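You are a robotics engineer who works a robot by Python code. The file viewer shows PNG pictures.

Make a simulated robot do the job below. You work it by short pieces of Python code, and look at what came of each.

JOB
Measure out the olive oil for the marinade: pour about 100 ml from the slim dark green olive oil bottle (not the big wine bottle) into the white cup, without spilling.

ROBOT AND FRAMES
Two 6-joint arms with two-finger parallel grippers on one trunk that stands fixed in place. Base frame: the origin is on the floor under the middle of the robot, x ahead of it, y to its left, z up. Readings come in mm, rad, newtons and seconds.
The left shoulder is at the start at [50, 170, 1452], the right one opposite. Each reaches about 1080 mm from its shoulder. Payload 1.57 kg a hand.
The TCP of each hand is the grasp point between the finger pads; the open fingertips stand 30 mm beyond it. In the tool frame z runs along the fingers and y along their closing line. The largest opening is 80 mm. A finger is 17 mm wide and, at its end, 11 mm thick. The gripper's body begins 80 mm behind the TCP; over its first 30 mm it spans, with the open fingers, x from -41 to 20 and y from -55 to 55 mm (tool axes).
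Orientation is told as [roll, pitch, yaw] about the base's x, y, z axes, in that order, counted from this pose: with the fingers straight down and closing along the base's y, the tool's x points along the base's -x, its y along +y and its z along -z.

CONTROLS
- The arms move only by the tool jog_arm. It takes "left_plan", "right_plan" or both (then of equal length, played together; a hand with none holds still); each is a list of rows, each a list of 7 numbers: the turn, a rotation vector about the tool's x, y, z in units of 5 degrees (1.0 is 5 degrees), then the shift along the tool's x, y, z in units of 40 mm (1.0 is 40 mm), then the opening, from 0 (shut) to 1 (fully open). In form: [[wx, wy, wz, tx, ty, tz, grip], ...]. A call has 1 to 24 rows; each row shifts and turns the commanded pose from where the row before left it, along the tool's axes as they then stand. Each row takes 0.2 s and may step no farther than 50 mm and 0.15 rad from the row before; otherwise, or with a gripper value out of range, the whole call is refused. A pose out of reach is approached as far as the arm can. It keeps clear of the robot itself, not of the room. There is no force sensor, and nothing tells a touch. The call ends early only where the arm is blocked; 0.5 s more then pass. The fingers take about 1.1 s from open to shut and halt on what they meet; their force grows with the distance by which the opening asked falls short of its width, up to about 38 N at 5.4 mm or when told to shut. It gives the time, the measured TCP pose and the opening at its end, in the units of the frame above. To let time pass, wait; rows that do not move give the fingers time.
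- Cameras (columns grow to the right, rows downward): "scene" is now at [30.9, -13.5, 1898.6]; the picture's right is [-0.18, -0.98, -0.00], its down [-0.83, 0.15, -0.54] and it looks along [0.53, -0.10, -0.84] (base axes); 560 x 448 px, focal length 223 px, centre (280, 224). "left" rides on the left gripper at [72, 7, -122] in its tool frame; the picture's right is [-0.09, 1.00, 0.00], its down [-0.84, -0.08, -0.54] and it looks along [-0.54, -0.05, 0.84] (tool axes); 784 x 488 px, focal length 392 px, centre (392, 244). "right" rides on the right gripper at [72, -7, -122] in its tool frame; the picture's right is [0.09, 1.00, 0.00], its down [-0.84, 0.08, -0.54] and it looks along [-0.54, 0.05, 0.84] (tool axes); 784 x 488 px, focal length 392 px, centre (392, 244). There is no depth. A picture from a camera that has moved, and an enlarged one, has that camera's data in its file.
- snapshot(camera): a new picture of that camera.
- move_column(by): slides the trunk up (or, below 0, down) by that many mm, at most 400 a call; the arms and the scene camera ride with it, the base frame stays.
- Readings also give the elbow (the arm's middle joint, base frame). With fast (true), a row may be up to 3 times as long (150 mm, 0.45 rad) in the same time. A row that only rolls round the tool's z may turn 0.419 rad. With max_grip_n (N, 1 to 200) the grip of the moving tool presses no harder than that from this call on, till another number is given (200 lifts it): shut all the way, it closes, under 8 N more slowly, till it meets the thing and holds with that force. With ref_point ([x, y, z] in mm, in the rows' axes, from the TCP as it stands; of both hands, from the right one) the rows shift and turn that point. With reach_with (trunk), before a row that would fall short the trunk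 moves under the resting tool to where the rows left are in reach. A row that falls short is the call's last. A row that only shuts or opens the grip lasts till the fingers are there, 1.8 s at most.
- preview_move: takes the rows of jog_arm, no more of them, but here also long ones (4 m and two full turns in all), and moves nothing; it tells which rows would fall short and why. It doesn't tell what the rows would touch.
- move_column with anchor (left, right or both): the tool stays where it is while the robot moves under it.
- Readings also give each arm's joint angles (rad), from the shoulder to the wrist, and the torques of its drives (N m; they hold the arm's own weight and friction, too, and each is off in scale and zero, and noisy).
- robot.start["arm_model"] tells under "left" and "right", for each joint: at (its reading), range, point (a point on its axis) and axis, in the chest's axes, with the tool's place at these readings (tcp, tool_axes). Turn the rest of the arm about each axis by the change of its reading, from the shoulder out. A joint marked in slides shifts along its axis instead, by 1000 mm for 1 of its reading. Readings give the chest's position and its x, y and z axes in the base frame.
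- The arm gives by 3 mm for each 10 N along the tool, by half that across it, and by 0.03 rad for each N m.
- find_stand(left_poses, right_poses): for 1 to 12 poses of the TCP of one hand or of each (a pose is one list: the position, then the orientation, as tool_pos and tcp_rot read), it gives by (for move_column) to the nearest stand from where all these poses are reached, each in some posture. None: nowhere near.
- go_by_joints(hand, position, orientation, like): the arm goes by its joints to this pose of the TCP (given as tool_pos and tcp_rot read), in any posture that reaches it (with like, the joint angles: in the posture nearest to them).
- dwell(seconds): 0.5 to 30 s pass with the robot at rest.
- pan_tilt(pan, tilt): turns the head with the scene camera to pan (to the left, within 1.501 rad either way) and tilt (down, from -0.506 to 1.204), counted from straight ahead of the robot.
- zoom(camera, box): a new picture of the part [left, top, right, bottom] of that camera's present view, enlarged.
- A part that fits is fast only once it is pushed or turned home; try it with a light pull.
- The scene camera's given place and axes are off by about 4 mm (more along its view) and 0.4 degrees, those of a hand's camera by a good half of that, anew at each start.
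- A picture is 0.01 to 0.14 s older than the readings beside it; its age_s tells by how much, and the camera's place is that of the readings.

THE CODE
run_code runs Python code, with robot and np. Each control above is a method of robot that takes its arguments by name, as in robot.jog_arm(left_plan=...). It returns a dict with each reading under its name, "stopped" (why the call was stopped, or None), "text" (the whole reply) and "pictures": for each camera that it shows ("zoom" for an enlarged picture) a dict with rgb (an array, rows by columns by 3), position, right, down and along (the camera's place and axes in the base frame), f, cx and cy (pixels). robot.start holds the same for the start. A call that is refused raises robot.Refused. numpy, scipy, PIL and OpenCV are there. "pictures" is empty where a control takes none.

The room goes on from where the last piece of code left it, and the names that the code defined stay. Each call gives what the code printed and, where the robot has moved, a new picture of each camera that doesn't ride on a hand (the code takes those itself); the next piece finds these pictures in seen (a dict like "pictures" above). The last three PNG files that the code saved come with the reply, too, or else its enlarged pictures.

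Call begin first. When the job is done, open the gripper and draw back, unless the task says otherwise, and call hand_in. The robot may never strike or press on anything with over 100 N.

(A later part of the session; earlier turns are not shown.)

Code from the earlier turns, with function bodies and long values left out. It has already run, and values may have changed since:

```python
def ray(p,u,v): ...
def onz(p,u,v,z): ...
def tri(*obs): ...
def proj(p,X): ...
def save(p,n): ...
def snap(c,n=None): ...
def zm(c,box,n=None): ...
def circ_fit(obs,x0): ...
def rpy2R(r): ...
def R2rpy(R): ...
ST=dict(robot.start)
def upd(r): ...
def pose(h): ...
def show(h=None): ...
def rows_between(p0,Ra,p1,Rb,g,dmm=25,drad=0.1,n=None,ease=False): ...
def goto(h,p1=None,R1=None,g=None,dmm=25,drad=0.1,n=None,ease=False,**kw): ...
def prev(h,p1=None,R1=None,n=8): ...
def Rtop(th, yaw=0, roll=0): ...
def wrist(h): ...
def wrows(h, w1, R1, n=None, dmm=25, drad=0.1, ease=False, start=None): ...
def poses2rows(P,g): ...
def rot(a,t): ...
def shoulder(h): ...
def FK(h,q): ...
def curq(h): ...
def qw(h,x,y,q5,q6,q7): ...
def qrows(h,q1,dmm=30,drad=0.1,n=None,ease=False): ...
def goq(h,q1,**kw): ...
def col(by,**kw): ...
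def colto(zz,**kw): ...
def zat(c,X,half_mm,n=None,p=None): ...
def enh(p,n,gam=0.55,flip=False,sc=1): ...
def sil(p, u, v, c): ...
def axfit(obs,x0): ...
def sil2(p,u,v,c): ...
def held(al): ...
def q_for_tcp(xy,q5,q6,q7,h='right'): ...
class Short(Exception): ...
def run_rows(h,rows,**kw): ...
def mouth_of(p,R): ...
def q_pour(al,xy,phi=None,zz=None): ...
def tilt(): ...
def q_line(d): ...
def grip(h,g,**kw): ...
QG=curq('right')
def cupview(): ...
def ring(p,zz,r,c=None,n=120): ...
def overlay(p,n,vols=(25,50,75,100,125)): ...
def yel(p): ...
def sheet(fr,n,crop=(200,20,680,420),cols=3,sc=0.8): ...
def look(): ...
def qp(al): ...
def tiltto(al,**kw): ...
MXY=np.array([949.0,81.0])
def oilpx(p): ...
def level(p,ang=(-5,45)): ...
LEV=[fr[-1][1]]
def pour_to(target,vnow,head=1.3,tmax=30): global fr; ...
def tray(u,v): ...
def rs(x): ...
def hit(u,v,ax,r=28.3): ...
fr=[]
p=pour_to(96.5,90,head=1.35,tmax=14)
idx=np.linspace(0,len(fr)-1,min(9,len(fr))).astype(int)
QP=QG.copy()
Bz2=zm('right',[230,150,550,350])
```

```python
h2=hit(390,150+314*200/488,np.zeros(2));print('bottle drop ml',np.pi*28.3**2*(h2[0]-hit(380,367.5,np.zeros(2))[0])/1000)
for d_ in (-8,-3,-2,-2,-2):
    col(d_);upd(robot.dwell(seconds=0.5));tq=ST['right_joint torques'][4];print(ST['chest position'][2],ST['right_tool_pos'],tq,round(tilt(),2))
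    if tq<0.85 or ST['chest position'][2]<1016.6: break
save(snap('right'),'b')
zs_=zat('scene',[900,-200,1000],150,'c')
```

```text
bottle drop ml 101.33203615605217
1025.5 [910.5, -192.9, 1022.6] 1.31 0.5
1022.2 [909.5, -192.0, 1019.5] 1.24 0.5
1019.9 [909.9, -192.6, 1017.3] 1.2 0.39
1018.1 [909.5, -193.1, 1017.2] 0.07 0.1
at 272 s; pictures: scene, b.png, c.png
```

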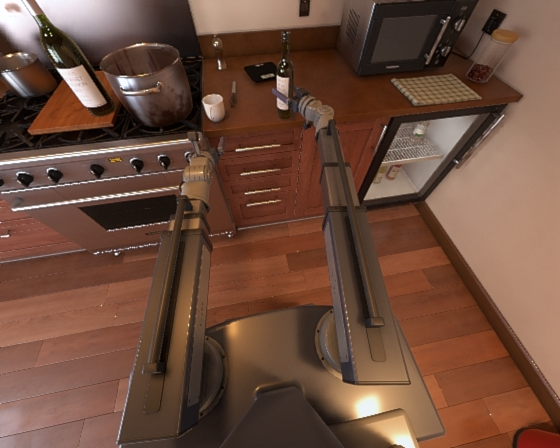

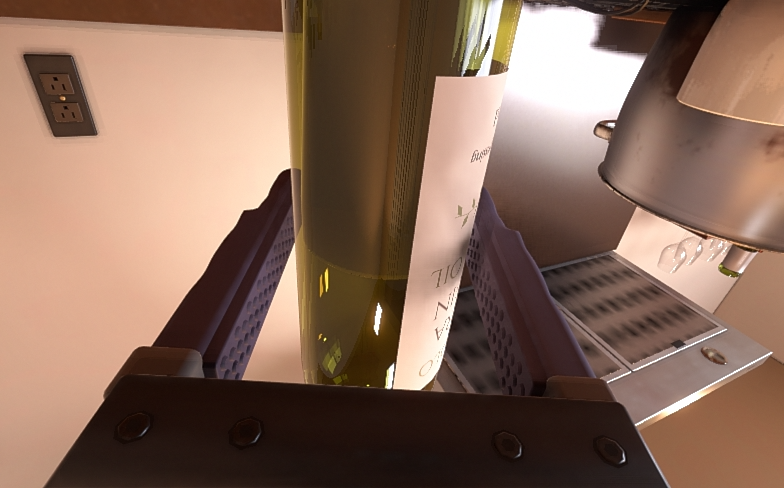

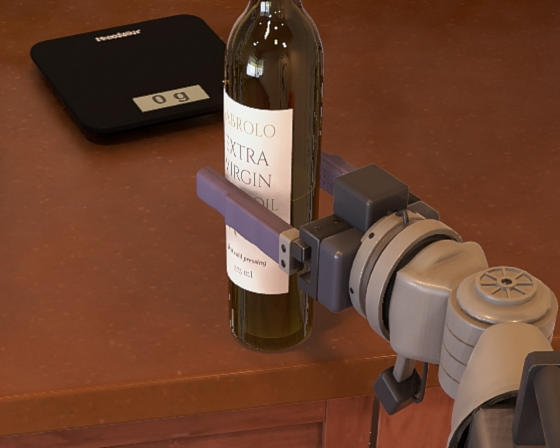

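```python
grip('right',0.83);grip('right',1.0);upd(robot.dwell(seconds=0.7));print(ST['right_finger_gap'])
pg,Rg=pose('right')
goq('right',q_line(40),dmm=6,drad=0.04)
goq('right',q_line(80),dmm=8,drad=0.04)
goq('right',q_line(170),dmm=12,drad=0.04)
colto(1290)
goq('left',qw('left',720,20,0,np.radians(-28),-2.95),dmm=12,drad=0.04);upd(robot.dwell(seconds=1));show()
Lf=snap('left','a')
Cf=zat('left',[948,60,950],95,'b',p=Lf)
goq('left',qw('left',520,200,0,np.radians(-28),-2.95),dmm=12,drad=0.04);upd(robot.dwell(seconds=1))
zs_=zat('scene',[960,-60,1020],220,'c')
```

```text
79.7
left [ 913.6  -22.6 1183.3] z [ 0.86  -0.187 -0.475] x [0.496 0.087 0.864] gap 80.0 q [-0.218, 0.0, 0.145, 0.145, -0.007, -0.494, -2.941]
right [ 756.9 -265.7 1288.8] z [0.906 0.424 0.004] x [ 0.005  0.    -1.   ] gap 79.7 q [0.353, 0.0, 0.065, 0.075, 1.578, -0.792, -1.58]
chest [0.2, -1.1, 1286.7] t 290.1
at 298 s; pictures: scene, a.png, b.png, c.png
```

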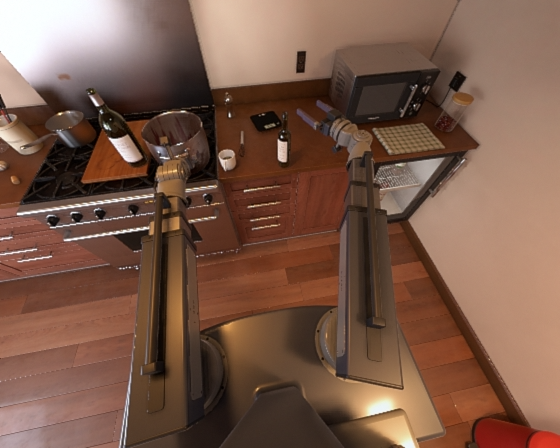

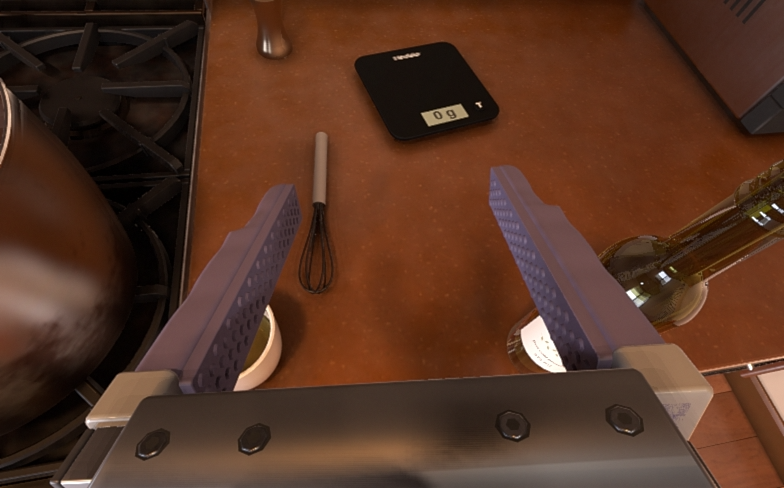

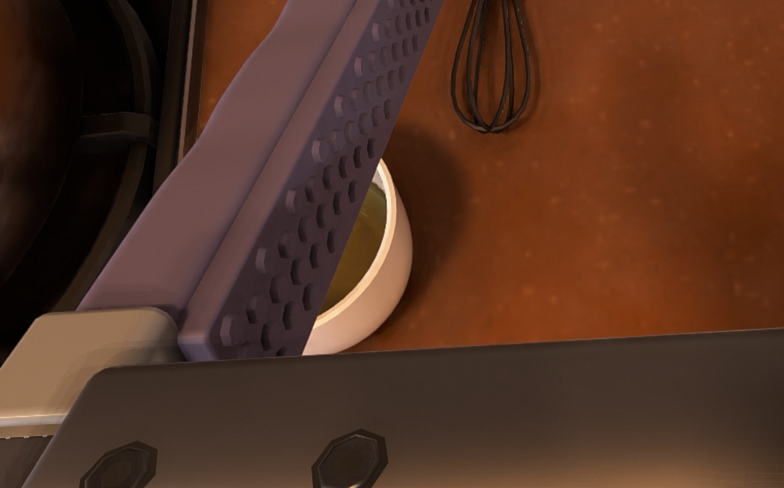

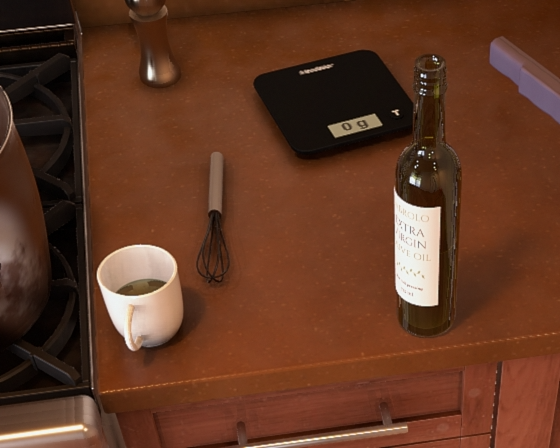

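Request:
hand_in()

```text
Handed in.
```

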